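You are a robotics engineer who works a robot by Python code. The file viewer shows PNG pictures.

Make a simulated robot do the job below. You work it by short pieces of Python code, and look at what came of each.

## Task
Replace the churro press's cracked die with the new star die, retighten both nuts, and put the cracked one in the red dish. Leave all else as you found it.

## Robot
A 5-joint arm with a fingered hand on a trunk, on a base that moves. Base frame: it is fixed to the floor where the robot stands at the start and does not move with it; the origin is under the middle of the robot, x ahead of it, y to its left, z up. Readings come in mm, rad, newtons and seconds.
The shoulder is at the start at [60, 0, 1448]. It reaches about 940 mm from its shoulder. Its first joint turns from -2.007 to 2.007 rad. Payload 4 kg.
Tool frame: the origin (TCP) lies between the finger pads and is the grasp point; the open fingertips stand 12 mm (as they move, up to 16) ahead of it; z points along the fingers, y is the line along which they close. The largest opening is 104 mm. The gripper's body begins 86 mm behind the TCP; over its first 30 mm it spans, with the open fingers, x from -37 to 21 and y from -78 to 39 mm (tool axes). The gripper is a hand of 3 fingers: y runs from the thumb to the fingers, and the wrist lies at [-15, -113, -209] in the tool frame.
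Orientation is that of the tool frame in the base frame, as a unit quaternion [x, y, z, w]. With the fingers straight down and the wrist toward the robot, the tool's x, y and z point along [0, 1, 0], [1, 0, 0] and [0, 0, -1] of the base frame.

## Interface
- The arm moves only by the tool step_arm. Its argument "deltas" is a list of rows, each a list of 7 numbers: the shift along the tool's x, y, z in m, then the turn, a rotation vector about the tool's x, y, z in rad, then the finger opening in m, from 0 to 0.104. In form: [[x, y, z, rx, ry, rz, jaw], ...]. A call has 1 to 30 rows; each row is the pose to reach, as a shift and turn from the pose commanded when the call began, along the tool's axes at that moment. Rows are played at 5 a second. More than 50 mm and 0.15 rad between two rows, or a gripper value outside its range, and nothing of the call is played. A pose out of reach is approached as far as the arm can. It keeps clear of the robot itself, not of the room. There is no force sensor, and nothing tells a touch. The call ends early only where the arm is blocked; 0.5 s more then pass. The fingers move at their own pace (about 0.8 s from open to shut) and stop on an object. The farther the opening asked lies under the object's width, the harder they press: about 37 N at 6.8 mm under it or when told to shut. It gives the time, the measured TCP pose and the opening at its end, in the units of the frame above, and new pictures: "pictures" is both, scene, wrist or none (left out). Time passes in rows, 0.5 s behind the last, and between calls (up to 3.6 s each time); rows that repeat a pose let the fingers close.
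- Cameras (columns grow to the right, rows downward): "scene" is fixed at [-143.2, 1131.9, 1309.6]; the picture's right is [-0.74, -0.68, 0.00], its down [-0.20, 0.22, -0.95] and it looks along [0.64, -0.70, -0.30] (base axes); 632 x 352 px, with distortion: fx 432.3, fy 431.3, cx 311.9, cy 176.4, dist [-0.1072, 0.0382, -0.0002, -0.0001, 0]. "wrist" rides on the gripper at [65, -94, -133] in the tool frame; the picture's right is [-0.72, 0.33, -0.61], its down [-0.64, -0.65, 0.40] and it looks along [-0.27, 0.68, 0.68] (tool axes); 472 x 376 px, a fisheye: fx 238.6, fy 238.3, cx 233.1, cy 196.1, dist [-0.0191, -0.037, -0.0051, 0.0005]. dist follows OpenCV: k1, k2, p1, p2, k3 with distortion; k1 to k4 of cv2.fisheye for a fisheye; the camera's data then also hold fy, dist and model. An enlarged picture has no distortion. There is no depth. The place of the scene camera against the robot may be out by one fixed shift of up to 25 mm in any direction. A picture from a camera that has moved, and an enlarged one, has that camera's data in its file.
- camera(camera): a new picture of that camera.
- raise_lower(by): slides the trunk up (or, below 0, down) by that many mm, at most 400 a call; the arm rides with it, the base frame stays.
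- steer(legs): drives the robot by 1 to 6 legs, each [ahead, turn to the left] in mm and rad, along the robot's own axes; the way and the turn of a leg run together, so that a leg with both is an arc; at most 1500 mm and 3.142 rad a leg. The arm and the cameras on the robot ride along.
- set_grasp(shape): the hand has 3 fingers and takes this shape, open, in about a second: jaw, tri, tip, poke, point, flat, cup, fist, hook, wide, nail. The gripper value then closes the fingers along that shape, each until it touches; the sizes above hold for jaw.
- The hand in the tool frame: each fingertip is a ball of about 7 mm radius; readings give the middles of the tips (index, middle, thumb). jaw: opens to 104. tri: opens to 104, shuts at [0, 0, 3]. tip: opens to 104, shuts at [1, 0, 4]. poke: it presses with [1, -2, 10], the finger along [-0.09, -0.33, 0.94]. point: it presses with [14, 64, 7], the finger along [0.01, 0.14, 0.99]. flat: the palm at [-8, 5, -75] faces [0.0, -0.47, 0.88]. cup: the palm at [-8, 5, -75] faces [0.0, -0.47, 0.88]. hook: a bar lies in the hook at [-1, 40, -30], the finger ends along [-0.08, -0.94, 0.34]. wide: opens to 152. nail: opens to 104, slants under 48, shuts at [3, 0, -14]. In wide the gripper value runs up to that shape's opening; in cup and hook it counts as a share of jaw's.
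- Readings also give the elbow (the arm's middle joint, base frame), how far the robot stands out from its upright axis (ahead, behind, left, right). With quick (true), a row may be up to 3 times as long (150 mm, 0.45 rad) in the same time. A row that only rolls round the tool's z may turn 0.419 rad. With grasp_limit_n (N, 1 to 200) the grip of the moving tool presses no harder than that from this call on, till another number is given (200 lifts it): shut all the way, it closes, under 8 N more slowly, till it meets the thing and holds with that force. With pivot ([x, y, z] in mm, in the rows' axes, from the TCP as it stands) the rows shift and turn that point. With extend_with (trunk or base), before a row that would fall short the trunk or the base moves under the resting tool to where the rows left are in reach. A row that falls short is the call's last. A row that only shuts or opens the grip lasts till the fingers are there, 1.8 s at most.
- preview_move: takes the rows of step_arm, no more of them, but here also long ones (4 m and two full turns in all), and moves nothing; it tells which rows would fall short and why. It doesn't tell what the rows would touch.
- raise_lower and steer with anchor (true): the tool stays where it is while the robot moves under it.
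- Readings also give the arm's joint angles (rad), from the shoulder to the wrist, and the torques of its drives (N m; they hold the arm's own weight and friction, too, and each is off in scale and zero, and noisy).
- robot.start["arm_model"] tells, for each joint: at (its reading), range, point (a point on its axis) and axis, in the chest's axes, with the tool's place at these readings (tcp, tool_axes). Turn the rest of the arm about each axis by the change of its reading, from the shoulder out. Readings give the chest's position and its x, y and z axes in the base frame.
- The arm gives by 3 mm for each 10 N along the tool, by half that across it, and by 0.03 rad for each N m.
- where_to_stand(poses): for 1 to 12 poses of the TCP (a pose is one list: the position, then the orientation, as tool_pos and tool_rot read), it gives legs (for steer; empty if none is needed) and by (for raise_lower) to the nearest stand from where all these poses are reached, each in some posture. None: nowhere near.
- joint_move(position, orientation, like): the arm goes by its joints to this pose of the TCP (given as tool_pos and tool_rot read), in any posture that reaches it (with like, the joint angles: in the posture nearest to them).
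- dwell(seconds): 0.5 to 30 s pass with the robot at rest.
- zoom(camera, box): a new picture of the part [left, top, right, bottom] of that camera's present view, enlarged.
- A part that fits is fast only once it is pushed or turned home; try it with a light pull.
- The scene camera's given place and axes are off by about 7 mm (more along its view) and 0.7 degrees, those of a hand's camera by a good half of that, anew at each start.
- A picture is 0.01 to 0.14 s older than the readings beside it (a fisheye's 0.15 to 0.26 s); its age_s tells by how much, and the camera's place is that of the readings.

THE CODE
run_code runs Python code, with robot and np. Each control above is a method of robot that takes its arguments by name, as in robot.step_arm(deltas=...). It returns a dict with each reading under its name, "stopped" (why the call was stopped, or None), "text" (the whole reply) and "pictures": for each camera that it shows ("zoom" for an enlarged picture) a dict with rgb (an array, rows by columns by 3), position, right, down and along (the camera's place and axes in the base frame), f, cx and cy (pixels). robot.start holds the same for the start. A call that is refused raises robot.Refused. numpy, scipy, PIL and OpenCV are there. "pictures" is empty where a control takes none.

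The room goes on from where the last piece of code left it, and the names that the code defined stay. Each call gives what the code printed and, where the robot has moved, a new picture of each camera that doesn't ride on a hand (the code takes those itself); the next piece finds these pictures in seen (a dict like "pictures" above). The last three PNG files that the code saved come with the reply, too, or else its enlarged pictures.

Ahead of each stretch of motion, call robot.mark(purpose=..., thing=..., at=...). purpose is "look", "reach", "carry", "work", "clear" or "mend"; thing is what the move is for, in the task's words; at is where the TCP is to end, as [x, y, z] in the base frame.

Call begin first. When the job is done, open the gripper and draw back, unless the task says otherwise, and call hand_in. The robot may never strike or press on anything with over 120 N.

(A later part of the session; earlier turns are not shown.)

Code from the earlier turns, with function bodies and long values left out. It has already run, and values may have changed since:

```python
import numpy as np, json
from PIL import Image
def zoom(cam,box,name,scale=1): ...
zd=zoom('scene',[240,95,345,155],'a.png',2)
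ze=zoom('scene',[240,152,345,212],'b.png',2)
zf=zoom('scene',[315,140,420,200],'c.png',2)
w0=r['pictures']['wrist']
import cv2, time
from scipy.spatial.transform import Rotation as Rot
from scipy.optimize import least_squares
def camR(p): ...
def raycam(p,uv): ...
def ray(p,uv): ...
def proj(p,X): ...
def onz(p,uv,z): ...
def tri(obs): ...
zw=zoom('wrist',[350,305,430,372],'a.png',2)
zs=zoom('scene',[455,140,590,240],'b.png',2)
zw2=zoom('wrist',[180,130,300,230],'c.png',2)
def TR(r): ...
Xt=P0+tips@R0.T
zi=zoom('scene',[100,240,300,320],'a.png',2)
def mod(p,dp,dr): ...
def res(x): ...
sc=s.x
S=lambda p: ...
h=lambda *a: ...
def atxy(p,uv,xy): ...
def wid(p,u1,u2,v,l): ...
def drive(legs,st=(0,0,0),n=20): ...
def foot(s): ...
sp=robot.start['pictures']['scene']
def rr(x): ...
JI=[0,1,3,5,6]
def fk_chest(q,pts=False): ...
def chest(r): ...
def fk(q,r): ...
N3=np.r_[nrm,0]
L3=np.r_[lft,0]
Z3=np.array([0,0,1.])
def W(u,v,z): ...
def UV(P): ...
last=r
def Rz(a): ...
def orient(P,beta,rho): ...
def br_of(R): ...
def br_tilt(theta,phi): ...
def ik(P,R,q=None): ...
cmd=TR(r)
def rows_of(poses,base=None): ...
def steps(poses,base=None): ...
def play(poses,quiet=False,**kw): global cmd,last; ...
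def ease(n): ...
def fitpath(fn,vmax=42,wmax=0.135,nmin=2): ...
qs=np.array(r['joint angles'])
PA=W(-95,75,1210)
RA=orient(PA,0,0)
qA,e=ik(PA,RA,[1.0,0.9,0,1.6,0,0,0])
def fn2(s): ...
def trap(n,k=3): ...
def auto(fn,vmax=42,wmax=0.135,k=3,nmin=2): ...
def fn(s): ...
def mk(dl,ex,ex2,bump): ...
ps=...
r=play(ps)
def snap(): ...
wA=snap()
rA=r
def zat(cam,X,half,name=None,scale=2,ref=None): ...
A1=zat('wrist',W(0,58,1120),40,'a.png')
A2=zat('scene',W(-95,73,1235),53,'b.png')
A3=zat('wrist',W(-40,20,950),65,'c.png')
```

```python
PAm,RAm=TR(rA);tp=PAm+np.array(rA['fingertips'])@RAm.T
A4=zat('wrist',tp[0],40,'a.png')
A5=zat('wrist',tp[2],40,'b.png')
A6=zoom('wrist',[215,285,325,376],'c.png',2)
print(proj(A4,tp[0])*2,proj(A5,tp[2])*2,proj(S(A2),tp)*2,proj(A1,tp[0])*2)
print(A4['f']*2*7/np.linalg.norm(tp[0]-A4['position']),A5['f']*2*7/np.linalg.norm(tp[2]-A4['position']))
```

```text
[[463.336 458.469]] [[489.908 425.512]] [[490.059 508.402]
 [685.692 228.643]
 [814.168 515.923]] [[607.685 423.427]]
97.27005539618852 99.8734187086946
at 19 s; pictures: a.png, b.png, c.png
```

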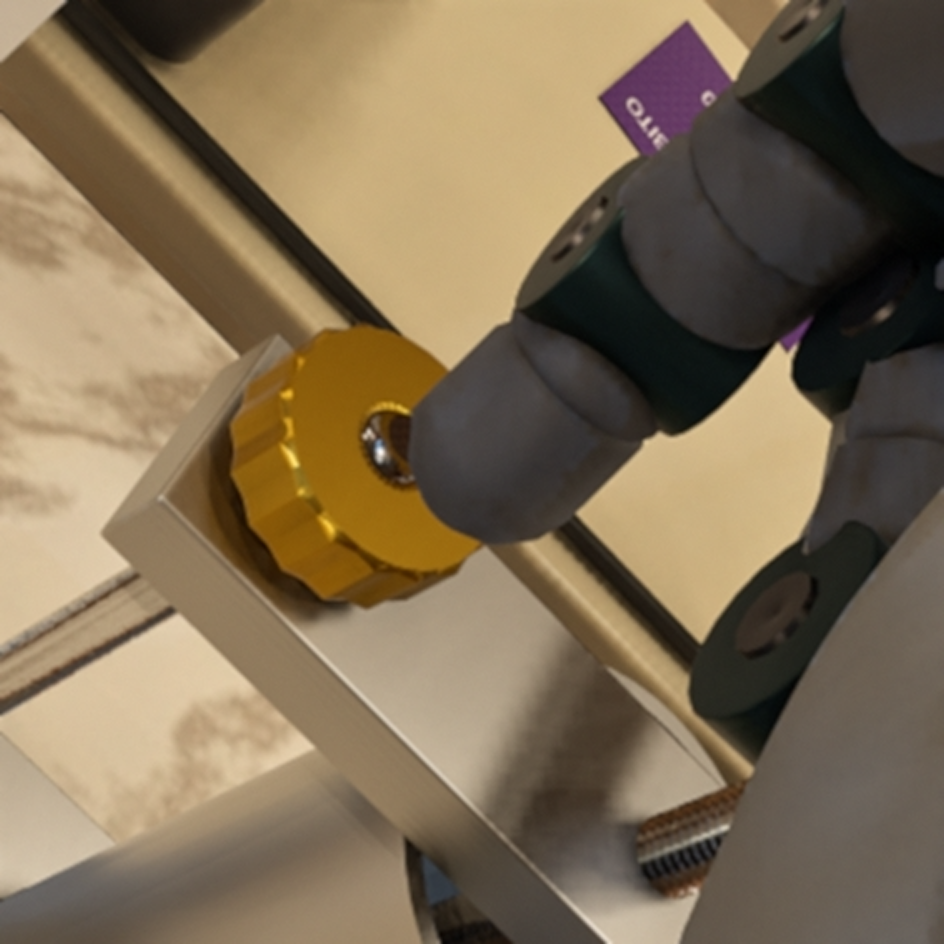

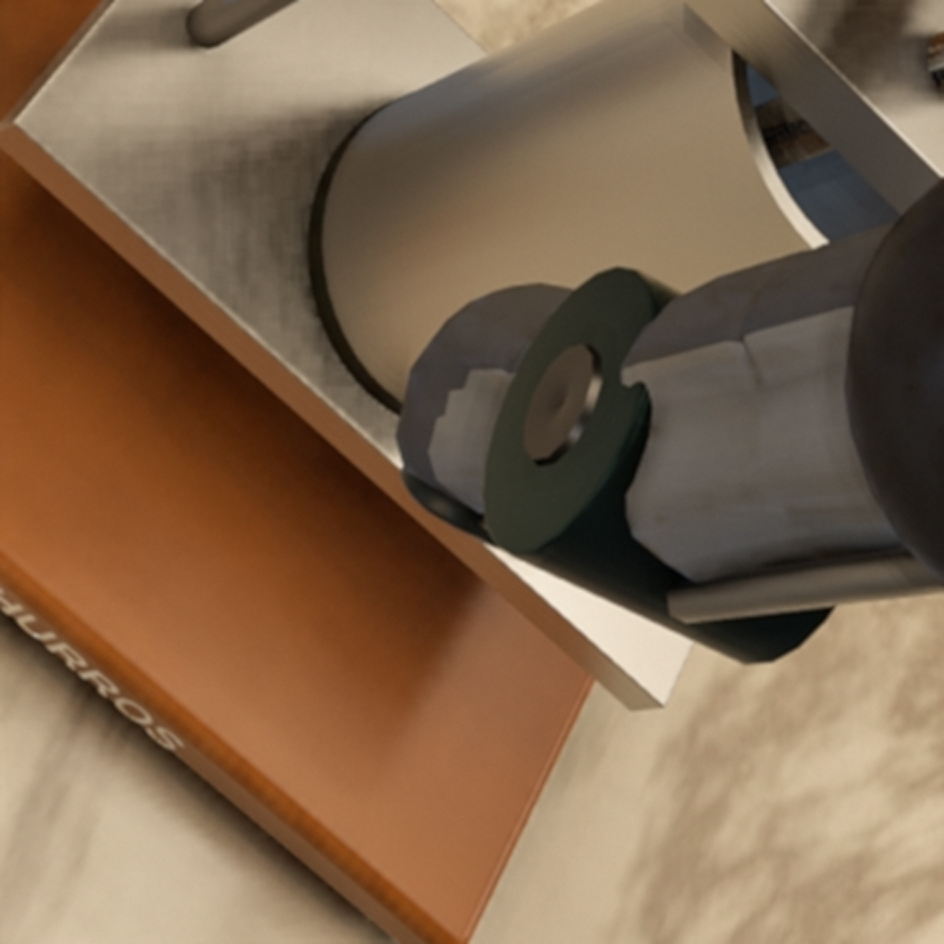

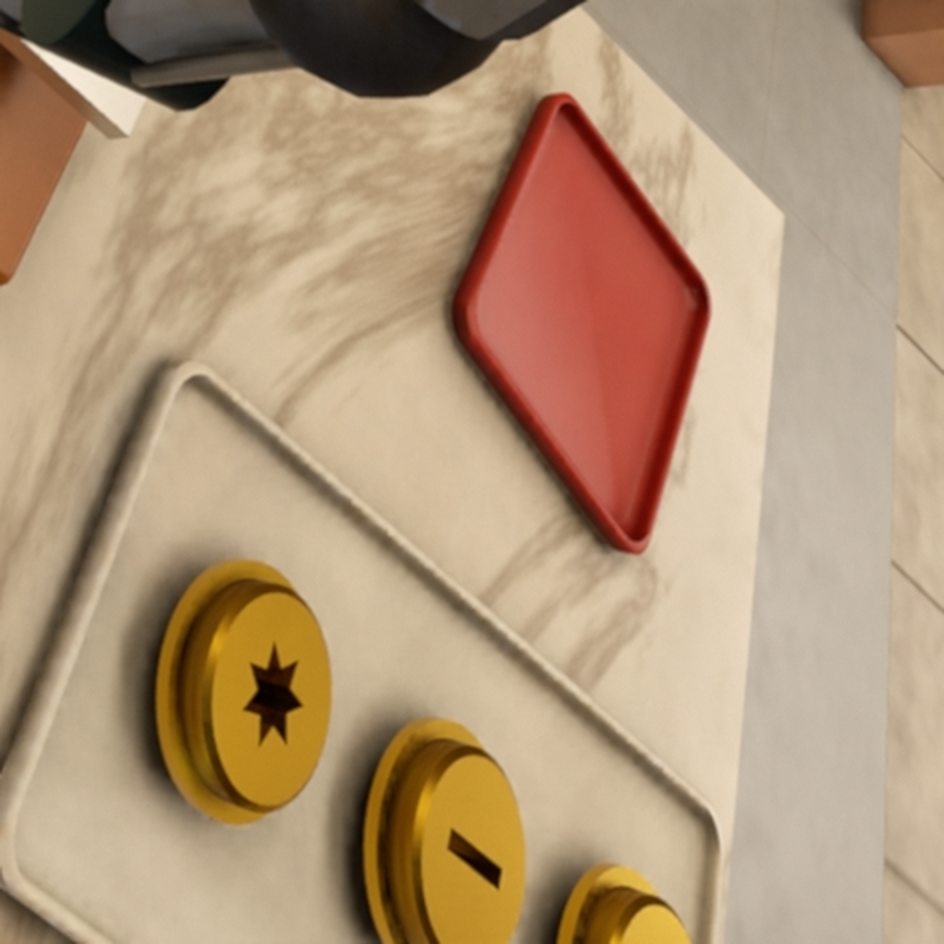

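```python
OBS=[]  # (picture, 'S'/'W', point name or fixed xyz, uv (2x px), sigma in 2x px)
def ob(p,k,pt,uv,sg=2.0): OBS.append((p,k,pt,np.array(uv,float)/2,sg/2))
for nm,uv in [('barLF',(456,367)),('barLB',(332,356)),('barLFb',(456,427)),('rodL',(430,261))]: ob(zd,'S',nm,uv)
for nm,uv in [('plLF',(543,335)),('plLB',(265,287)),('plRF',(910,169)),('plLFb',(543,381)),('plRFb',(910,209)),('footL',(442,294))]: ob(ze,'S',nm,uv)
ob(ze,'S','board',(384,699),4);ob(ze,'S','tabRB',(905,5),3)
ob(zf,'S','star',(582,374));ob(zf,'S','slot',(720,292))
for nm,uv in [('barLF',(161,497)),('barLB',(279,336)),('barLFb',(103,533)),('rodL',(408,439))]: ob(A4,'W',nm,uv,3)
for nm,uv in [('plLF',(497,222)),('plLB',(626,66)),('plLFb',(485,229)),('footL',(604,167)),('board',(346,158))]: ob(A3,'W',nm,uv,2)
for nm,uv in [('plRF',(663,706)),('plRFb',(630,709)),('plLF',(15,123))]: ob(A5,'W',nm,uv,3)
for nm,uv in [('star',(272,694)),('slot',(475,858)),('tabRB',(784,214))]: ob(A6,'W',nm,uv,2)
ob(zw,'W','star',(243,170),5);ob(zw,'W','slot',(436,395),8)
ob(zi,'S','tabLF',(1148,334));ob(zw2,'W','tabLF',(422,321),4);ob(zi,'S','boardL',(111,449));ob(zw2,'W','boardL',(504,260),4)
for X,uv in zip(Xt,[(334,497),(282,485),(540,605)]): ob(zs,'S',X,uv,5)
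for X,uv in zip(tp,[(494,509),(690,222),(815,517)]): ob(A2,'S',X,uv,4)
ob(A4,'W',tp[0],(505,447),12);ob(A5,'W',tp[2],(505,420),20)
wc=np.zeros(6)
def modw(p,x):
    R=camR(p);q=dict(p);q['position']=np.array(p['position'])+R@x[:3];R=R@Rot.from_rotvec(x[3:6]).as_matrix();q['right'],q['down'],q['along']=R.T;return q
Wc=lambda p: modw(p,wc)
PT={}
def BA(extra=None,verbose=True):
    global sc,wc
    names=sorted({o[2] for o in OBS if isinstance(o[2],str)})
    for n in names:
        if n not in PT: PT[n]=tri([((S(o[0]) if o[1]=='S' else Wc(o[0])),o[3]) for o in OBS if isinstance(o[2],str) and o[2]==n])[0]
    keys=sorted({tuple(o[0]['position']) for o in OBS if o[1]=='W'})
    nk=len(keys)
    def f(x,det=False):
        pts={n:x[12+6*nk+3*i:15+6*nk+3*i] for i,n in enumerate(names)};e=[];D=[]
        for p,k,pt,uv,sg in OBS:
            if k=='S': q=mod(p,x[:3],x[3:6])
            else:
                i=keys.index(tuple(p['position']));q=modw(p,x[6:12])
                if isinstance(pt,str): q=modw(q,x[12+6*i:18+6*i])
            d=(proj(q,pts[pt] if isinstance(pt,str) else pt)[0]-uv);e+=list(d/sg);D.append((k,pt if isinstance(pt,str) else 'tip',(d*2).round(1)))
        e+=list(x[:3]/15)+list(x[3:6]/0.01)+list(x[6:9]/3)+list(x[9:12]/0.006)
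        for i in range(nk): e+=list(x[12+6*i:15+6*i]/0.5)+list(x[15+6*i:18+6*i]/0.002)
        if extra: e+=list(extra(pts))
        return (np.array(e),D,pts) if det else np.array(e)
    x0=np.r_[sc,wc,np.zeros(6*nk),np.concatenate([PT[n] for n in names])]
    xs=np.r_[np.tile([1,1,1,.002,.002,.002],2+nk),np.ones(3*len(names))]
    s=least_squares(f,x0,x_scale=xs,diff_step=None,loss='soft_l1',f_scale=2)
    e,D,pts=f(s.x,True);sc=s.x[:6];wc=s.x[6:12];PT.update(pts)
    C=np.linalg.inv(s.jac.T@s.jac);sd=np.sqrt(np.diag(C))
    print('sc',sc.round(4),'wc',wc.round(4),'rms',np.sqrt((e**2).mean()))
    if verbose:
        for i,n in enumerate(names): print(n,UV(pts[n]).round(1),sd[12+6*nk+3*i:15+6*nk+3*i].round(1))
        print([d for d in D if np.abs(d[2]).max()>3])
def ex(p):
    e=[(p['barLF'][2]-p['barLB'][2])/.3,(p['plLF'][2]-p['plLB'][2])/.3,(p['plLF'][2]-p['plRF'][2])/.3,(p['footL'][2]-p['plLF'][2])/.6,(p['star'][2]-p['slot'][2])/.3,(p['tabLF'][2]-p['tabRB'][2])/.3]
    e+=list((p['rodL'][:2]-p['footL'][:2])/.6)
    return e
BA(ex)
```

```text
sc [  5.953   3.498 -15.358  -0.01   -0.006   0.005] wc [-1.556 -0.247 -1.936  0.002 -0.003  0.006] rms 0.5389817768549778
barLB [  11.3   76.7 1119.5] [1.1 1.2 0.7]
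barLF [ -18.1   76.3 1119.6] [1.1 1.1 0.7]
barLFb [ -17.9   76.3 1107.9] [1.1 1.1 0.7]
board [-26.3 119.3 926.1] [1.4 1.4 1.3]
boardL [-34.9 540.  928.7] [3.9 1.7 2.1]
footL [ -2.4  62.9 992.1] [1.1 1.3 0.8]
plLB [ 31.   78.7 992.2] [1.3 1.4 0.8]
plLF [-37.9  77.4 992.2] [1.1 1.2 0.8]
plLFb [-37.7  77.5 982.8] [1.2 1.3 0.9]
plRF [-36.4 -71.1 992.1] [1.3 1.5 0.8]
plRFb [-36.3 -71.1 982.5] [1.4 1.6 1. ]
rodL [  -2.9   62.7 1137.5] [1.1 1.1 0.7]
slot [-108.5 -301.   953.1] [1.9 2.3 1.1]
star [-109.8 -211.5  953.1] [1.6 1.9 1.1]
tabLF [-216.2  352.6  921.9] [2.4 1.9 1.5]
tabRB [ 191.3 -457.1  921.8] [4.1 4.9 1.5]
[('W', 'star', array([ 5.6, -4.3])), ('W', 'slot', array([15. ,  0.4])), ('W', 'tabLF', array([-3.5,  1.1])), ('S', 'tip', array([-0.8,  4.5])), ('S', 'tip', array([-2.2, -4.1])), ('S', 'tip', array([-1.5,  3.6])), ('S', 'tip', array([ 0.9, -4.3])), ('W', 'tip', array([-12.4,  17.7])), ('W', 'tip', array([22.3,  4.3]))]
at 19 s; pictures: none, as the robot has not moved
```

```python
for nm,us,pw,uw in [('iDIP',(438,427),A4,(582,229)),('iPIP',(413,289),A4,(803,17)),('tIP',(844,404),A5,(562,403)),('mDIP',(640,316),A4,(776,614)),('mPIP',(497,320),A4,(866,305))]:
    X,e=tri([(S(A2),h(*us)),(Wc(pw),h(*uw))]);print(nm,(RAm.T@(X-PAm)).round(1),np.round(e,1))
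def ontool(p,uv,x,P=PAm,R=RAm):
    d=R.T@ray(p,uv);o=R.T@(p['position']-P);return o+d*(x-o[0])/d[0]
for nm,uv,x in [('iMCP',(475,40),8),('tMP',(865,203),0),('mDIPc',(665,316),-9),('itip',(494,509),1),('inail',(478,545),1),('tnail',(838,562),0),('ttip',(815,517),0)]: print(nm,ontool(S(A2),h(*uv),x).round(1))
def circ(C,r,n=60,R=np.eye(3)):
    t=np.linspace(0,2*np.pi,n);return np.array(C)+np.c_[r*np.cos(t),r*np.sin(t),0*t]@R.T
def draw(p,curves,name,scale=2,crop=None,dots=False):
    im=cv2.resize(p['rgb'],None,fx=scale,fy=scale,interpolation=cv2.INTER_CUBIC).copy()
    cols=[(0,255,0),(255,0,255),(0,255,255),(255,0,0)]
    for i,c in enumerate(curves):
        uv=proj(p,c)*scale
        for a in uv: cv2.circle(im,(int(round(a[0]*16)),int(round(a[1]*16))),16,cols[i%4],-1,cv2.LINE_AA,4)
    if crop is not None: im=im[crop[1]:crop[3],crop[0]:crop[2]]
    Image.fromarray(im).save(name)
rodL=PT['rodL'].copy()
dirv=PT['plRF']-PT['plLF'];dirv[2]=0;dirv/=np.linalg.norm(dirv);print(dirv@N3,dirv@L3)
d=ray(S(zd),h(744,200));o=S(zd)['position'];t=np.linalg.solve(np.c_[d[:2],-dirv[:2]],rodL[:2]-o[:2]);print(t)
rodR=rodL+dirv*t[1];print(UV(rodR))
def nutc(X,z0): return [circ([X[0],X[1],z0+16],14),circ([X[0],X[1],z0+15],15),circ([X[0],X[1],z0+6],15),circ([X[0],X[1],z0],8)]
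draw(Wc(A4),nutc(rodL,1119.6),'a.png')
draw(S(zd),nutc(rodL,1119.6)+nutc(rodR,1119.6),'b.png',4,(600,300,1800,900))
```

```text
iDIP [  9.   39.2 -11.3] [0.7 0.7]
iPIP [ 12.5  41.6 -35.8] [0.2 0.2]
tIP [  8.9 -41.5 -17.4] [0.7 0.7]
mDIP [ -2.1   3.1 -31.3] [0.7 0.7]
mPIP [ -2.9  32.1 -29.7] [0.2 0.2]
iMCP [  8.   30.3 -79.3]
tMP [  0.  -42.4 -51.6]
mDIPc [ -9.    0.6 -30.6]
itip [ 1.  31.2  4.5]
inail [ 1.  34.6 11.3]
tnail [  0.  -37.6  11.6]
ttip [  0.  -33.1   3.7]
0.01043058140052942 -0.9999456000061437
[1112.054  119.998]
[  -1.602  -57.263 1137.508]
at 19 s; pictures: a.png, b.png
```

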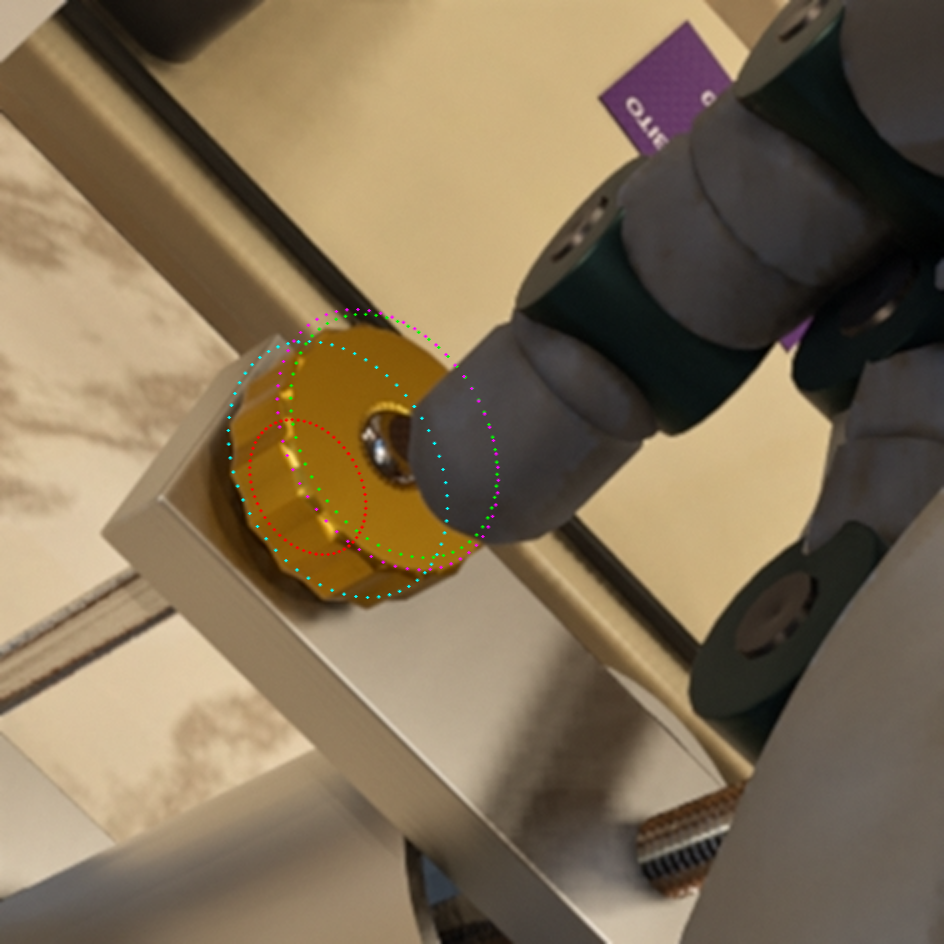

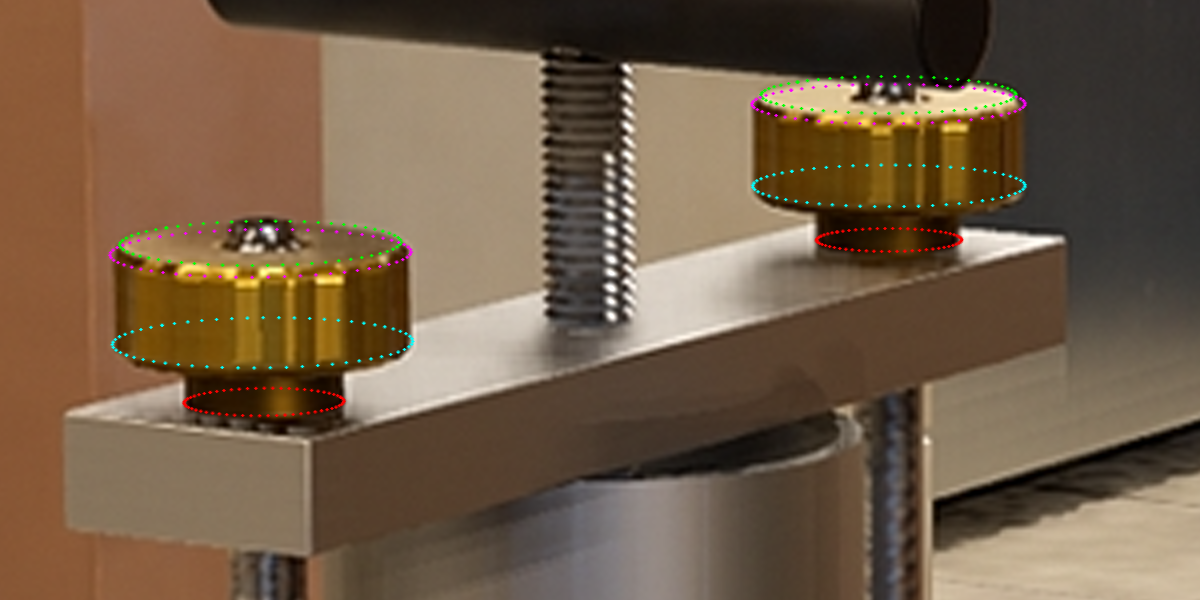

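```python
rodL=W(-3.2,62.0,1137.5);rodR=W(-1.95,-58.0,1137.5);CEN=(rodL+rodR)/2
ZB=1119.6
PV=(rodL-rodR)/120;PU=np.cross(PV,Z3)
def seg(a,b,ra,rb,n=6): return [(np.array(a)*(1-t)+np.array(b)*t,ra*(1-t)+rb*t) for t in np.linspace(0,1,n)]
def joint(c,r,hl):
    o=[]
    for sx in (-1,1):
        for t in np.linspace(0,2*np.pi,8,endpoint=False): o.append((np.array(c)+[sx*(hl-1),(r-1)*np.cos(t),(r-1)*np.sin(t)],1.2))
    return o+[(np.array(c,float),r)]
def hand_tip(w):
    it=(0.8,w/2+6.2,3.8);iD=(0.5,w/2+13.7,-11.3);iP=(3.5,41.6-(51-w)*.3,-35.8);iM=(8,30,-79)
    tt=(0.4,-w/2-7.9,2.9);tI=(0,-w/2-16,-17.4);tM=(0,-42+(51-w)*.25,-52);tB=(0,-40,-85)
    mD=(-10.5,3.1,-31.3);mP=(-12,32,-29.7);mM=(-16,30,-79)
    s=seg(it,iD,7,7)+seg(iD,iP,7.5,8)+seg(iP,iM,8.5,10)+seg(tt,tI,7.5,8)+seg(tI,tM,9,11)+seg(tM,tB,12,20)+seg(mD,mP,7.5,8)+seg(mP,mM,8.5,10)
    s+=joint(iD,7.5,8.5)+joint(iP,8.5,9)+joint(tI,8.5,9)+joint(mD,7.5,8.5)+joint(mP,8.5,9)
    s+=[(np.array([0.8,w/2+9,10.5]),1.2),(np.array([0.4,-w/2-12,10.5]),1.2)]
    s+=seg((-10,20,-90),(-12,-70,-150),26,40)+seg((10,-90,-150),(65,-100,-140),12,22)
    return np.array([a for a,b in s]),np.array([b for a,b in s])
def dbox(X,lo,hi): return np.linalg.norm(np.maximum(np.maximum(np.array(lo)-X,X-np.array(hi)),0),axis=1)
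def dseg(X,a,b):
    a=np.array(a,float);b=np.array(b,float);t=np.clip((X-a)@(b-a)/((b-a)@(b-a)),0,1);return np.linalg.norm(X-a-t[:,None]*(b-a),axis=1)
def clear(P,R,model):
    c,rd=model;X=P+c@R.T;Y=np.c_[(X-CEN)@PU,(X-CEN)@PV,X[:,2]]
    bar=(dbox(Y,[-15,-75,1107.6],[15,75,ZB])-rd).min()
    han=(dseg(Y,[-40,0,1154.5],[40,0,1154.5])-7.5-rd).min()
    spi=(dseg(Y,[0,0,1120],[0,0,1150])-5-rd).min()
    sl=np.array([142,0,259.]);sl/=np.linalg.norm(sl);nb=np.array([sl[2],0,-sl[0]]);Yb=Y-[-24,117,926]
    brd=(dbox(np.c_[Yb@nb,Yb[:,1],Yb@sl],[0,0,0],[8,420,298])-rd).min()
    return np.round([bar,han,spi,brd],1)
PINCH=np.array([0.6,-0.5,3.4])
def pinch_pose(C,theta,phi):
    b,ro,psi=br_tilt(theta,phi);P=np.array(C,float)
    for i in range(4):
        R=orient(P,b,ro);P=np.array(C)-R@PINCH
    return P,orient(P,b,ro)
def yaw_of(R): return np.degrees(np.arctan2(R[:,1]@PV,R[:,1]@PU))
D=np.radians
for nm,rod in (('L',rodL),('R',rodR)):
    for ph in (-45,-40,-35,-30,-25,-20,0,20,25,30,35,40,45):
        P,R=pinch_pose([rod[0],rod[1],1130.2],D(4),D(ph));q,e=ik(P,R)
        print(nm,ph,round(yaw_of(R)),clear(P,R,hand_tip(28)),clear(P,R,hand_tip(42)),q[JI].round(2),round(e,1))
```

```text
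L -45 -44 [  2.  -13.9  -5.1  87.8] [  3.  -13.9  -5.1  88.6] [ 1.1   0.92  2.09 -0.79  1.09] 0.0
L -40 -41 [  2.  -10.4  -4.2  87. ] [  3.5 -10.4  -4.2  87.4] [ 1.1   0.89  2.07 -0.68  1.01] 0.0
L -35 -38 [ 2.1 -6.2 -0.5 85.9] [ 4.  -6.2 -0.5 85.9] [ 1.09  0.86  2.05 -0.57  0.92] 0.0
L -30 -34 [ 2.2 -2.3  4.9 84.6] [ 4.7 -2.3  4.9 84.2] [ 1.09  0.85  2.02 -0.47  0.82] 0.0
L -25 -29 [ 2.4  1.5 11.3 83.1] [ 5.5  1.5 11.3 82.1] [ 1.09  0.83  1.99 -0.38  0.71] 0.0
L -20 -24 [ 2.7  5.5 17.6 81.3] [ 6.3  5.5 17.6 79.7] [ 1.08  0.83  1.95 -0.3   0.59] 0.0
L 0 4 [ 3.4 32.9 36.7 68.9] [ 8.  32.9 36.7 64.2] [ 1.05  0.82  1.85 -0.11  0.  ] 0.0
L 20 33 [ 2.  30.9 39.1 65.8] [ 4.5 27.1 38.  59.4] [ 1.01  0.82  1.91 -0.24 -0.59] 0.0
L 25 39 [ 1.8 29.7 37.1 66.8] [ 3.8 25.3 35.3 60.4] [ 1.    0.82  1.94 -0.32 -0.71] 0.0
L 30 43 [ 1.7 28.8 35.5 67.7] [ 3.4 23.9 33.1 61.5] [ 0.99  0.82  1.97 -0.41 -0.82] 0.0
L 35 47 [ 1.7 28.2 34.2 68.7] [ 3.5 23.  31.2 62.5] [ 0.99  0.83  2.01 -0.5  -0.92] 0.0
L 40 51 [ 1.8 27.8 32.9 69.6] [ 3.7 22.3 29.7 63.3] [ 0.98  0.85  2.04 -0.6  -1.01] 0.0
L 45 54 [ 1.9 27.5 31.7 69.9] [ 4.  21.9 28.  63.7] [ 0.98  0.87  2.06 -0.71 -1.09] 0.0
R -45 -56 [  2.2  27.2  31.2 173.6] [  4.5  21.5  27.2 170.5] [ 1.31  0.92  2.09 -0.79  1.09] 0.0
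R -40 -53 [  2.1  27.4  32.4 174.8] [  4.1  21.8  28.9 172. ] [ 1.31  0.89  2.07 -0.68  1.01] 0.0
R -35 -50 [  2.   27.8  33.7 176.3] [  3.8  22.4  30.3 173.8] [ 1.31  0.87  2.05 -0.57  0.92] 0.0
R -30 -46 [  1.9  28.4  34.9 178.2] [  3.6  23.3  32.1 176.1] [ 1.3   0.85  2.02 -0.47  0.82] 0.0
R -25 -42 [  1.9  29.2  36.4 179.9] [  3.7  24.5  34.2 178.3] [ 1.3   0.83  1.98 -0.38  0.71] 0.0
R -20 -36 [  2.   30.4  38.2 181.7] [  4.2  26.2  36.7 180.8] [ 1.3   0.83  1.95 -0.29  0.59] 0.0
R 0 -8 [  3.3  39.   47.3 179.1] [  7.9  38.1  49.3 178.6] [ 1.26  0.83  1.85 -0.11  0.  ] 0.0
R 20 21 [  2.7  13.9  29.2 151. ] [  6.6  12.4  30.3 148.2] [ 1.22  0.82  1.91 -0.24 -0.59] 0.0
R 25 26 [  2.4   8.1  22.7 147.5] [  5.7   6.2  23.4 144.3] [ 1.21  0.82  1.94 -0.32 -0.71] 0.0
R 30 31 [  2.1   3.4  16.4 145.2] [  4.9   1.2  16.8 141.8] [ 1.21  0.83  1.97 -0.4  -0.82] 0.0
R 35 35 [  1.9  -0.8   9.9 143.8] [  4.2  -3.1  10.3 140.1] [ 1.2   0.83  2.   -0.5  -0.92] 0.0
R 40 39 [  1.8  -4.    4.  142.9] [  3.6  -6.5   4.  139.1] [ 1.2   0.85  2.03 -0.6  -1.01] 0.0
R 45 41 [  1.7  -6.7  -1.1 142.5] [  3.1  -8.7  -1.7 138.6] [ 1.19  0.87  2.06 -0.71 -1.09] 0.0
at 19 s; pictures: none, as the robot has not moved
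```

```python
def sync():
    global cmd
    cmd=TR(last)
def rounded(pts,rad=40):
    pts=[np.array(p,float) for p in pts];out=[pts[0]]
    rads=rad if np.ndim(rad) else [rad]*(len(pts)-2)
    for i in range(1,len(pts)-1):
        a,b,c=pts[i-1],pts[i],pts[i+1];la=np.linalg.norm(a-b);lc=np.linalg.norm(c-b)
        ra=min(rads[i-1],la*(1 if i==1 else .5));rc=min(rads[i-1],lc*(1 if i==len(pts)-2 else .5))
        p0=b+(a-b)/la*ra;p2=b+(c-b)/lc*rc
        out+=[(1-t)**2*p0+2*t*(1-t)*b+t*t*p2 for t in np.linspace(0,1,16)]
    out.append(pts[-1]);out=np.array(out)
    s=np.r_[0,np.cumsum(np.linalg.norm(np.diff(out,axis=0),axis=1)+1e-9)]
    return (lambda t: np.array([np.interp(t*s[-1],s,out[:,k]) for k in range(3)])),s[-1]
def sm(t,a=0,b=1):
    t=np.clip((t-a)/(b-a),0,1);return t*t*(3-2*t)
def timed(fn,vfn,wmax=0.13,k=2):
    """vfn(t): mm per row allowed at t"""
    TT=np.linspace(0,1,200);pp=[fn(t) for t in TT];st=steps(pp,pp[0][:2])
    SS=np.cumsum(np.maximum(st[:,0]/np.array([vfn(t) for t in TT]),st[:,1]/wmax))+1e-9*np.arange(200);tot=SS[-1];SS=SS/tot
    n=2
    while np.diff(np.r_[0,trap(n,k)]).max()*tot>1: n+=1
    return [fn(np.interp(s,SS,TT)) for s in trap(n,k)]
jaw=50.;BRc=(0.,0.)
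def route(pts,br1,j1=None,rad=40,owin=(0,0.8),jwin=(0,0.7),v=40,v0=None,v1=10,d0=30,d1=25,br0=None):
    br0=np.array(BRc if br0 is None else br0);br1=np.array(br1[:2]);j0=jaw;j1=j0 if j1 is None else j1
    f,Ln=rounded([cmd[0]]+list(pts),rad)
    def fn(t):
        P=f(t);b=br0+(br1-br0)*sm(t,*owin);return P,orient(P,*b),j0+(j1-j0)*sm(t,*jwin)
    def vf(t):
        a=v if v0 is None else v0+max(0,t*Ln-d0)*0.5
        return min(v,a,v1+max(0,(1-t)*Ln-d1)*0.5)
    return timed(fn,vf)
def go(ps,br=None,**kw):
    global jaw,BRc
    r=play(ps,**kw);jaw=ps[-1][2]
    if br is not None: BRc=tuple(br[:2])
    return r
sync()
TH=D(4)
CL=np.array([rodL[0],rodL[1],1130.3])
Pg,Rg=pinch_pose(CL,TH,D(-17));b=br_tilt(TH,D(-17))
ps=route([Pg+[0,0,55],Pg],b,42,rad=35,owin=(0,0.7))
for P,R,j in ps: print(UV(P).round(),round(j),clear(P,R,hand_tip(j)))
print(robot.preview_move(deltas=rows_of(ps))['text'])
```

```text
[ -81.   71. 1206.] 49 [ 80.1  72.6  88.8 150.9]
[ -62.   68. 1202.] 48 [ 71.4  65.3  75.3 135.8]
[ -48.   66. 1199.] 46 [ 66.8  59.2  65.8 125.3]
[ -33.   64. 1195.] 44 [ 62.9  53.2  58.2 115.6]
[ -15.   62. 1185.] 42 [ 52.3  41.6  49.4 102. ]
[  -5.   61. 1169.] 42 [37.9 27.  38.  90.9]
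[  -3.   60. 1157.] 42 [27.3 18.2 31.  85.9]
[  -3.   60. 1148.] 42 [18.4 13.  26.  82.7]
[  -3.   60. 1138.] 42 [10.2  9.4 22.6 79.7]
[  -3.   60. 1133.] 42 [ 6.8  8.7 21.5 78.2]
every row is in reach
fingertips at the last pose, as now bent (base frame): [[636.0, 457.0, 1128.0], [600.0, 438.0, 1176.0], [572.0, 466.0, 1133.0]]
at 19 s; pictures: scene
```

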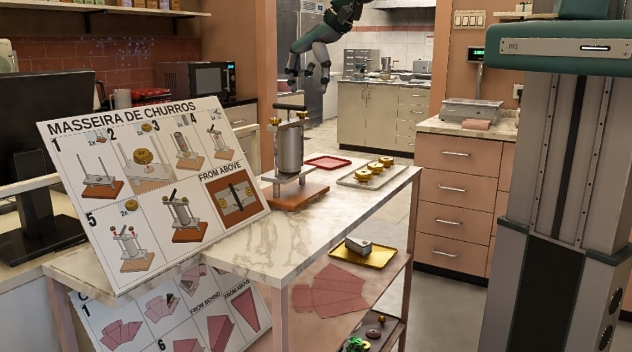

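```python
robot.mark(purpose='reach',thing='left nut',at=Pg.tolist())
r=go(ps,b);print(r['fingertips'])
rB=r;PB,RB=TR(r);tpB=PB+np.array(r['fingertips'])@RB.T
B1=zat('wrist',CL,42);B2=zat('scene',CL+[0,0,8],53)
def ball(p,X,r=7):
    d=X-p['position'];d/=np.linalg.norm(d);e1=np.cross(d,Z3);e1/=np.linalg.norm(e1);e2=np.cross(d,e1)
    return circ(X,r,30,np.c_[e1,e2,d])
draw(Wc(B1),nutc(rodL,ZB)[:2]+[ball(B1,tpB[0]),ball(B1,tpB[2])],'a.png')
draw(S(B2),nutc(rodL,ZB)[:2]+[ball(B2,tpB[0]),ball(B2,tpB[2])],'b.png',4,(664,400,1864,1100))
```

```text
t 21.1 uvz [  -2.7   62.4 1133.7] err [-0.1  2.1  0.4] [ 0.003 -0.003 -0.002] w 44.0 tq [0.85, -16.65, -1.02, -3.88, -0.02, -0.97, -0.04]
[[-0.2, 28.5, 4.4], [-8.7, -4.3, -46.8], [0.1, -29.9, 3.2]]
at 21 s; pictures: scene, a.png, b.png
```

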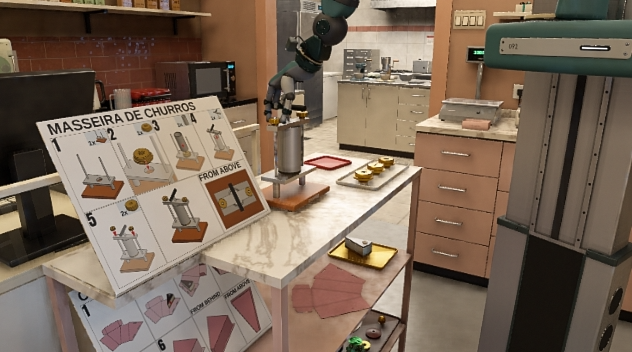

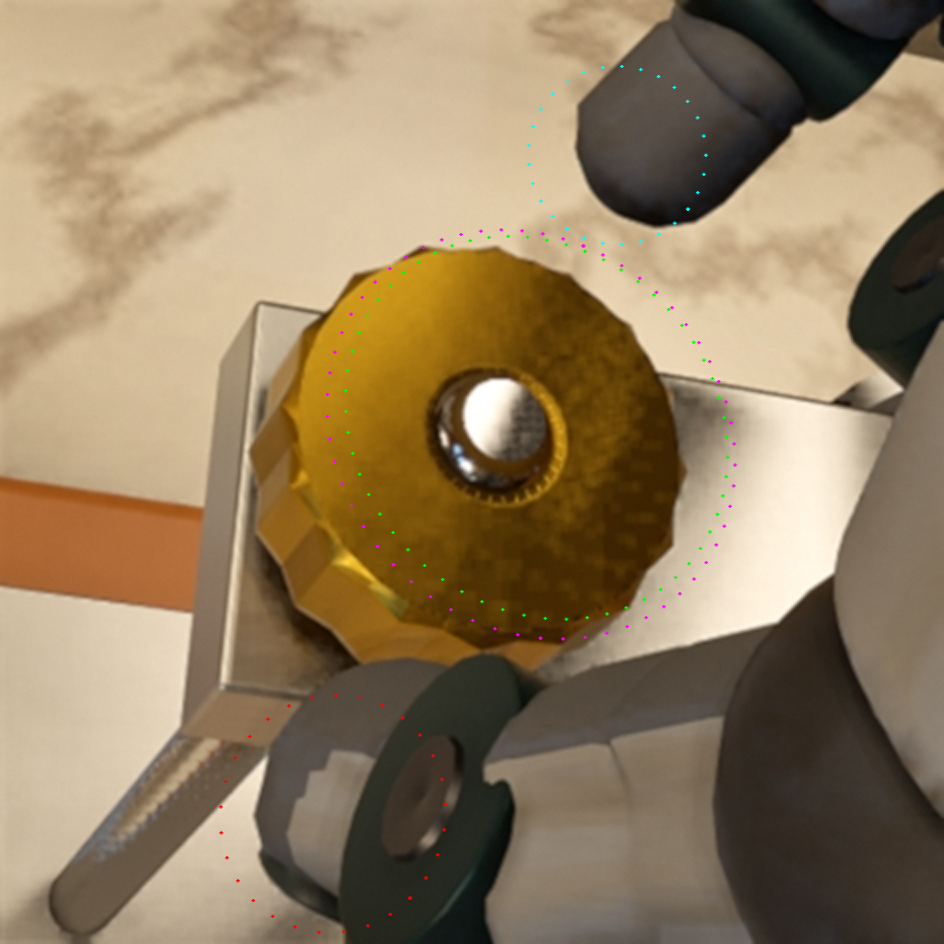

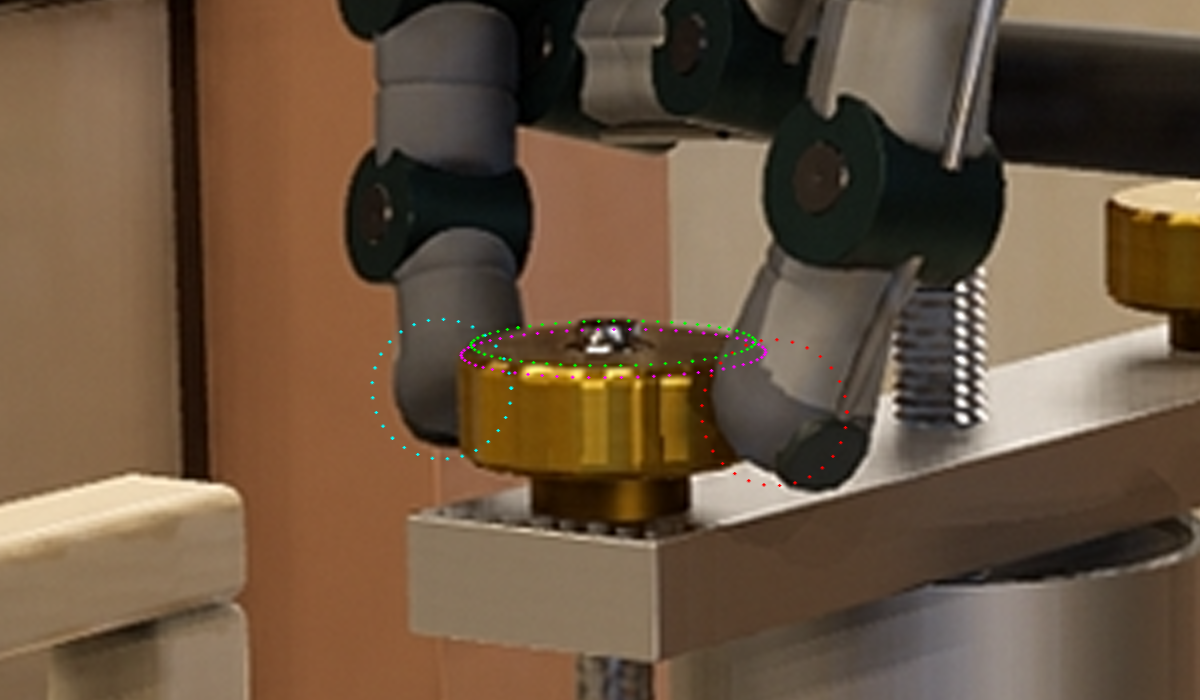

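```python
c=robot.camera(camera='wrist');print(c['text'],[k for k in c])
wB=c['pictures']['wrist']
def rel(p,r):
    P,R=TR(r);return R.T@(p['position']-P),Rot.from_matrix(R.T@camR(p)).as_rotvec()
print(rel(w0,robot.start),rel(wA,rA),rel(A4,rA),rel(B1,rB),rel(wB,rB),sep='\n')
print(B1['position'],wB['position'],wA['position'],A4['position'])
print(rB['text'])
```

```text
taken ['stopped', 'text', 'taken', 'pictures']
(array([  66.125,  -96.354, -131.853]), array([-0.681,  0.836,  2.346]))
(array([  65.981,  -95.19 , -131.243]), array([-0.678,  0.838,  2.346]))
(array([  65.981,  -95.19 , -131.243]), array([-0.678,  0.838,  2.346]))
(array([  63.347,  -93.834, -132.808]), array([-0.68 ,  0.838,  2.344]))
(array([  63.347,  -93.834, -132.808]), array([-0.68 ,  0.838,  2.344]))
[ 522.6  494.5 1285.3] [ 522.6  494.5 1285.3] [ 396.6  483.6 1341.3] [ 396.6  483.6 1341.3]
clock: 21.1
tool_pos: [602.5, 461.5, 1133.7]
tool_rot: [0.75, 0.643, 0.091, -0.123]
width: 44.0
shape: tip
fingertips: [[-0.2, 28.5, 4.4], [-8.7, -4.3, -46.8], [0.1, -29.9, 3.2]]
joint angles: [1.082, 0.824, 0.0, 1.93, 0.0, -0.253, 0.515]
joint torques: [0.85, -16.65, -1.02, -3.88, -0.02, -0.97, -0.04]
elbow: [333.3, 355.1, 1651.1]
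joints allow a turn about the tool's z of: [0.0, 0.0]
trunk travel left (down, up): [-961.0, 29.0]
robot x, y, heading: [53.1, 225.4, 1.346]
stands out: [379.0, 286.0, 326.0, 538.0]
chest position: [52.2, 225.4, 1447.9]
chest axes: [[0.2257, 0.9742, 0.0], [-0.9742, 0.2257, 0.0001], [0.0001, 0.0, 1.0]]
at 21 s; pictures: none, as the robot has not moved
```

```python
for nm,p,r_,cm in (('0',w0,robot.start,None),('A',wA,rA,(PA,RA)),('B',B1,rB,(Pg,Rg))):
    Pf,Rf=fk(np.array(r_['joint angles']),r_);P,R=TR(r_)
    print(nm,'fk-tool',(Pf-P).round(2),'cam in fk',(Rf.T@(p['position']-Pf)).round(2),Rot.from_matrix(Rf.T@camR(p)).as_rotvec().round(4), 'fk-cmd',None if cm is None else ((Pf-cm[0]).round(2),Rot.from_matrix(Rf@cm[1].T).as_rotvec().round(4)))
print(UV(fk(np.array(rB['joint angles']),rB)[0]),UV(Pg))
```

```text
0 fk-tool [-0.96 -0.47 -0.07] cam in fk [  65.26  -95.76 -131.54] [-0.68   0.838  2.345] fk-cmd None
A fk-tool [0.7  0.2  0.47] cam in fk [  66.04  -95.73 -130.9 ] [-0.678  0.836  2.345] fk-cmd (array([-0.96, -2.37,  0.37]), array([-0.001,  0.001,  0.001]))
B fk-tool [ 1.56 -2.29  0.43] cam in fk [  64.99  -95.68 -131.75] [-0.679  0.837  2.344] fk-cmd (array([ 1.51, -0.14,  0.79]), array([ 0.002, -0.003, -0.003]))
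[  -1.619   59.839 1134.126] [  -3.066   60.283 1133.334]
at 21 s; pictures: none, as the robot has not moved
```

```python
def FK(r): return fk(np.array(r['joint angles']),r)
def tipsW(r):
    P,R=FK(r);return P+np.array(r['fingertips'])@R.T
OBS[:]=[o for o in OBS if isinstance(o[2],str)]
for X,uv in zip(tipsW(robot.start),[(334,497),(282,485),(540,605)]): ob(zs,'S',X,uv,5)
tp=tipsW(rA);tpB=tipsW(rB)
for X,uv in zip(tp,[(494,509),(690,222),(815,517)]): ob(A2,'S',X,uv,4)
ob(A4,'W',tp[0],(500,449),10);ob(A5,'W',tp[2],(505,420),20)
ob(B2,'S',tpB[0],((664+456)/2,(400+384)/2),3);ob(B2,'S',tpB[2],((664+785)/2,(400+408)/2),4)
ob(B1,'W',tpB[0],(660,145),10)
for nm,uv in [('barLF',(224,684)),('barLB',(260,303)),('barLFb',(181,737)),('rodL',(504,419))]: ob(B1,'W',nm,uv,3)
ob(B1,'W','footL',(84,903),4)
BA(ex)
rodL=PT['rodL'].copy()
draw(Wc(B1),nutc(rodL,PT['barLF'][2])[:2]+[ball(B1,tpB[0]),ball(B1,tpB[2])],'a.png')
draw(S(B2),nutc(rodL,PT['barLF'][2])[:2]+[ball(B2,tpB[0]),ball(B2,tpB[2])],'b.png',4,(664,400,1864,1100))
print([UV(t).round(1) for t in tpB],UV((tpB[0]+tpB[2])/2))
```

```text
sc [  2.959   4.299 -13.524  -0.009  -0.006   0.007] wc [-1.135 -1.253 -2.288  0.001 -0.005  0.004] rms 0.5715790468583108
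barLB [  10.9   78.5 1119.9] [0.8 0.7 0.5]
barLF [ -18.3   78.  1120. ] [0.7 0.7 0.5]
barLFb [ -18.6   78.3 1108.5] [0.7 0.7 0.6]
board [-27.  121.2 926.3] [1.2 1.  1.2]
boardL [-35.2 541.8 928.5] [3.4 1.4 1.9]
footL [ -2.8  64.7 992.3] [0.8 0.8 0.7]
plLB [ 30.5  80.7 992.4] [1.1 1.  0.6]
plLF [-38.4  79.1 992.5] [0.9 0.8 0.6]
plLFb [-38.2  79.3 983.1] [1.  0.9 0.7]
plRF [-36.6 -69.3 992.4] [1.  1.1 0.7]
plRFb [-36.5 -69.4 982.7] [1.1 1.1 0.9]
rodL [  -3.4   64.5 1138. ] [0.7 0.7 0.6]
slot [-108.3 -299.7  953. ] [1.5 1.9 1. ]
star [-109.7 -210.2  953. ] [1.3 1.5 1. ]
tabLF [-217.   353.5  921.8] [2.  1.7 1.3]
tabRB [ 191.1 -453.7  921.8] [3.5 3.8 1.3]
[('W', 'star', array([ 3.3, -4.3])), ('W', 'slot', array([11.3, -0.2])), ('W', 'tabLF', array([-3.4,  0.9])), ('S', 'tip', array([-0.3,  5.4])), ('S', 'tip', array([-2.8, -4.5])), ('S', 'tip', array([-2.4,  4.6])), ('S', 'tip', array([-1.3, -3.8])), ('W', 'tip', array([-0.1, 17.5])), ('W', 'tip', array([27.4,  3.6])), ('W', 'tip', array([-11.8,  12. ]))]
[array([  25.2,   51.2, 1128. ]), array([ -10.6,   39.6, 1176.5]), array([ -29.5,   71.2, 1133.1])] [  -2.135   61.172 1130.535]
at 21 s; pictures: a.png, b.png
```

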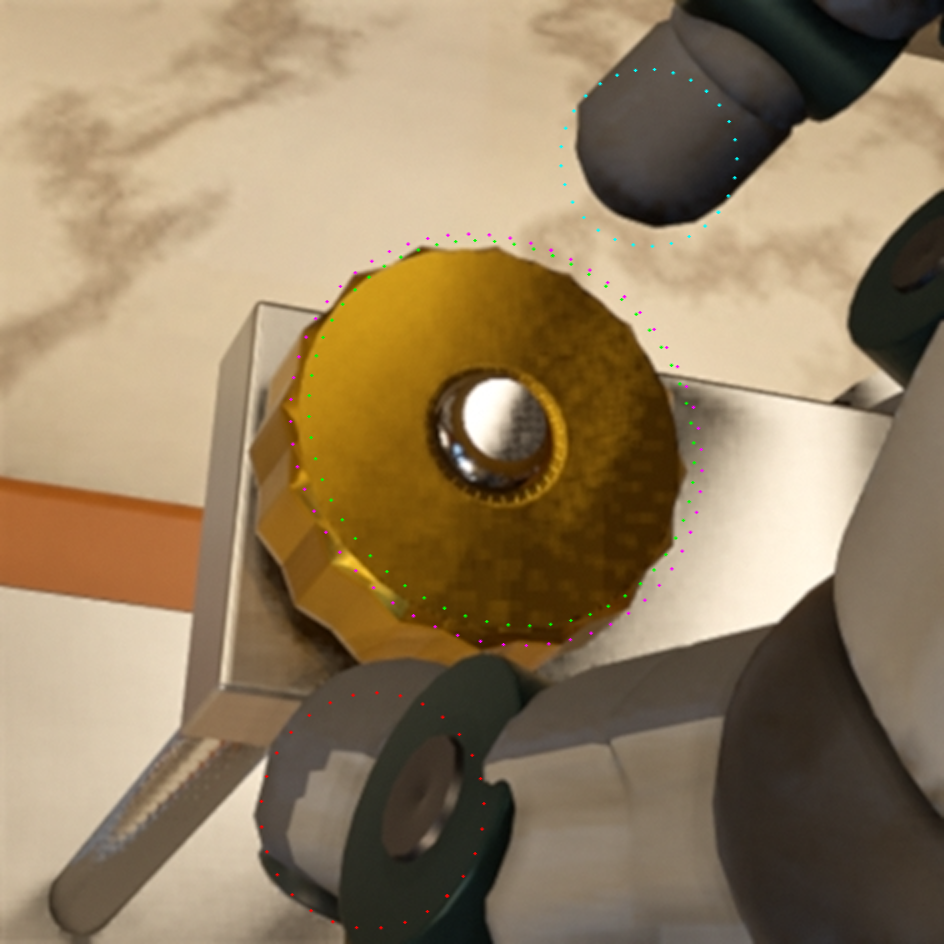

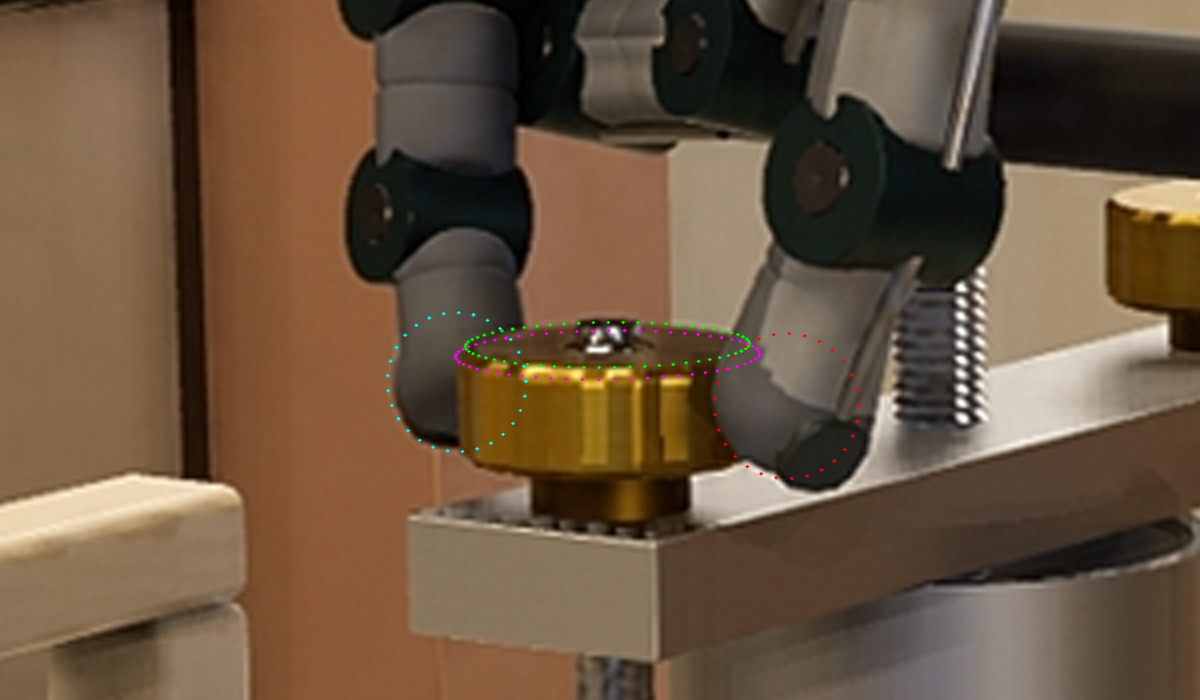

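```python
def sync():
    global cmd
    cmd=FK(last)
def play(poses,quiet=False,**kw):
    global cmd,last
    for i in range(0,len(poses),30):
        ch=poses[i:i+30]
        r=robot.step_arm(deltas=rows_of(ch),**kw);last=r
        Pm,Rm=FK(r)
        if r['stopped']: print('STOPPED',r['text']);cmd=(Pm,Rm);return r
        cmd=(ch[-1][0].copy(),ch[-1][1].copy())
    if not quiet:
        e=Pm-cmd[0]
        print('t',r['clock'],'uvz',UV(Pm).round(1),'err uvz',np.round([e@N3,e@L3,e[2]],1),(Rot.from_matrix(Rm@cmd[1].T).as_rotvec()).round(4),'w',r['width'],'tq',np.array(r['joint torques'])[JI],'tips',r['fingertips'])
    if 'short' in r['text'] or 'block' in r['text']: print(r['text'])
    return r
sync()
ZB=1119.9;rodL=W(-3.4,64.2,1138);rodR=W(-2.0,-55.8,1138);CEN=(rodL+rodR)/2;PV=(rodL-rodR)/np.linalg.norm(rodL-rodR);PU=np.cross(PV,Z3)
PINCH=np.array([0,-0.6,3.8])
CL=np.array([rodL[0],rodL[1],1130.4])
Pg,Rg=pinch_pose(CL,TH,D(-17))
robot.mark(purpose='reach',thing='left nut',at=Pg.tolist())
r=go([(Pg,Rg,38),(Pg,Rg,0)],b)
rC=r;tpC=tipsW(r);print([UV(t).round(1) for t in tpC],UV((tpC[0]+tpC[2])/2))
C1=zat('wrist',CL,42,'a.png');C2=zoom('scene',[240,95,345,155],'b.png',2)
```

```text
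t 22.2 uvz [  -2.7   63.8 1133.8] err uvz [ 0.3  0.9 -0.2] [ 0.001 -0.003  0.001] w 25.0 tq [  0.79 -16.18  -3.62  -0.54  -0.08] tips [[0.4, 17.5, 4.1], [-8.7, -4.3, -46.8], [-0.2, -25.4, 3.4]]
[array([  14. ,   59.5, 1128.8]), array([ -11.5,   43.5, 1176.1]), array([ -26.5,   73.2, 1132.2])] [  -6.241   66.323 1130.471]
at 22 s; pictures: scene, a.png, b.png
```

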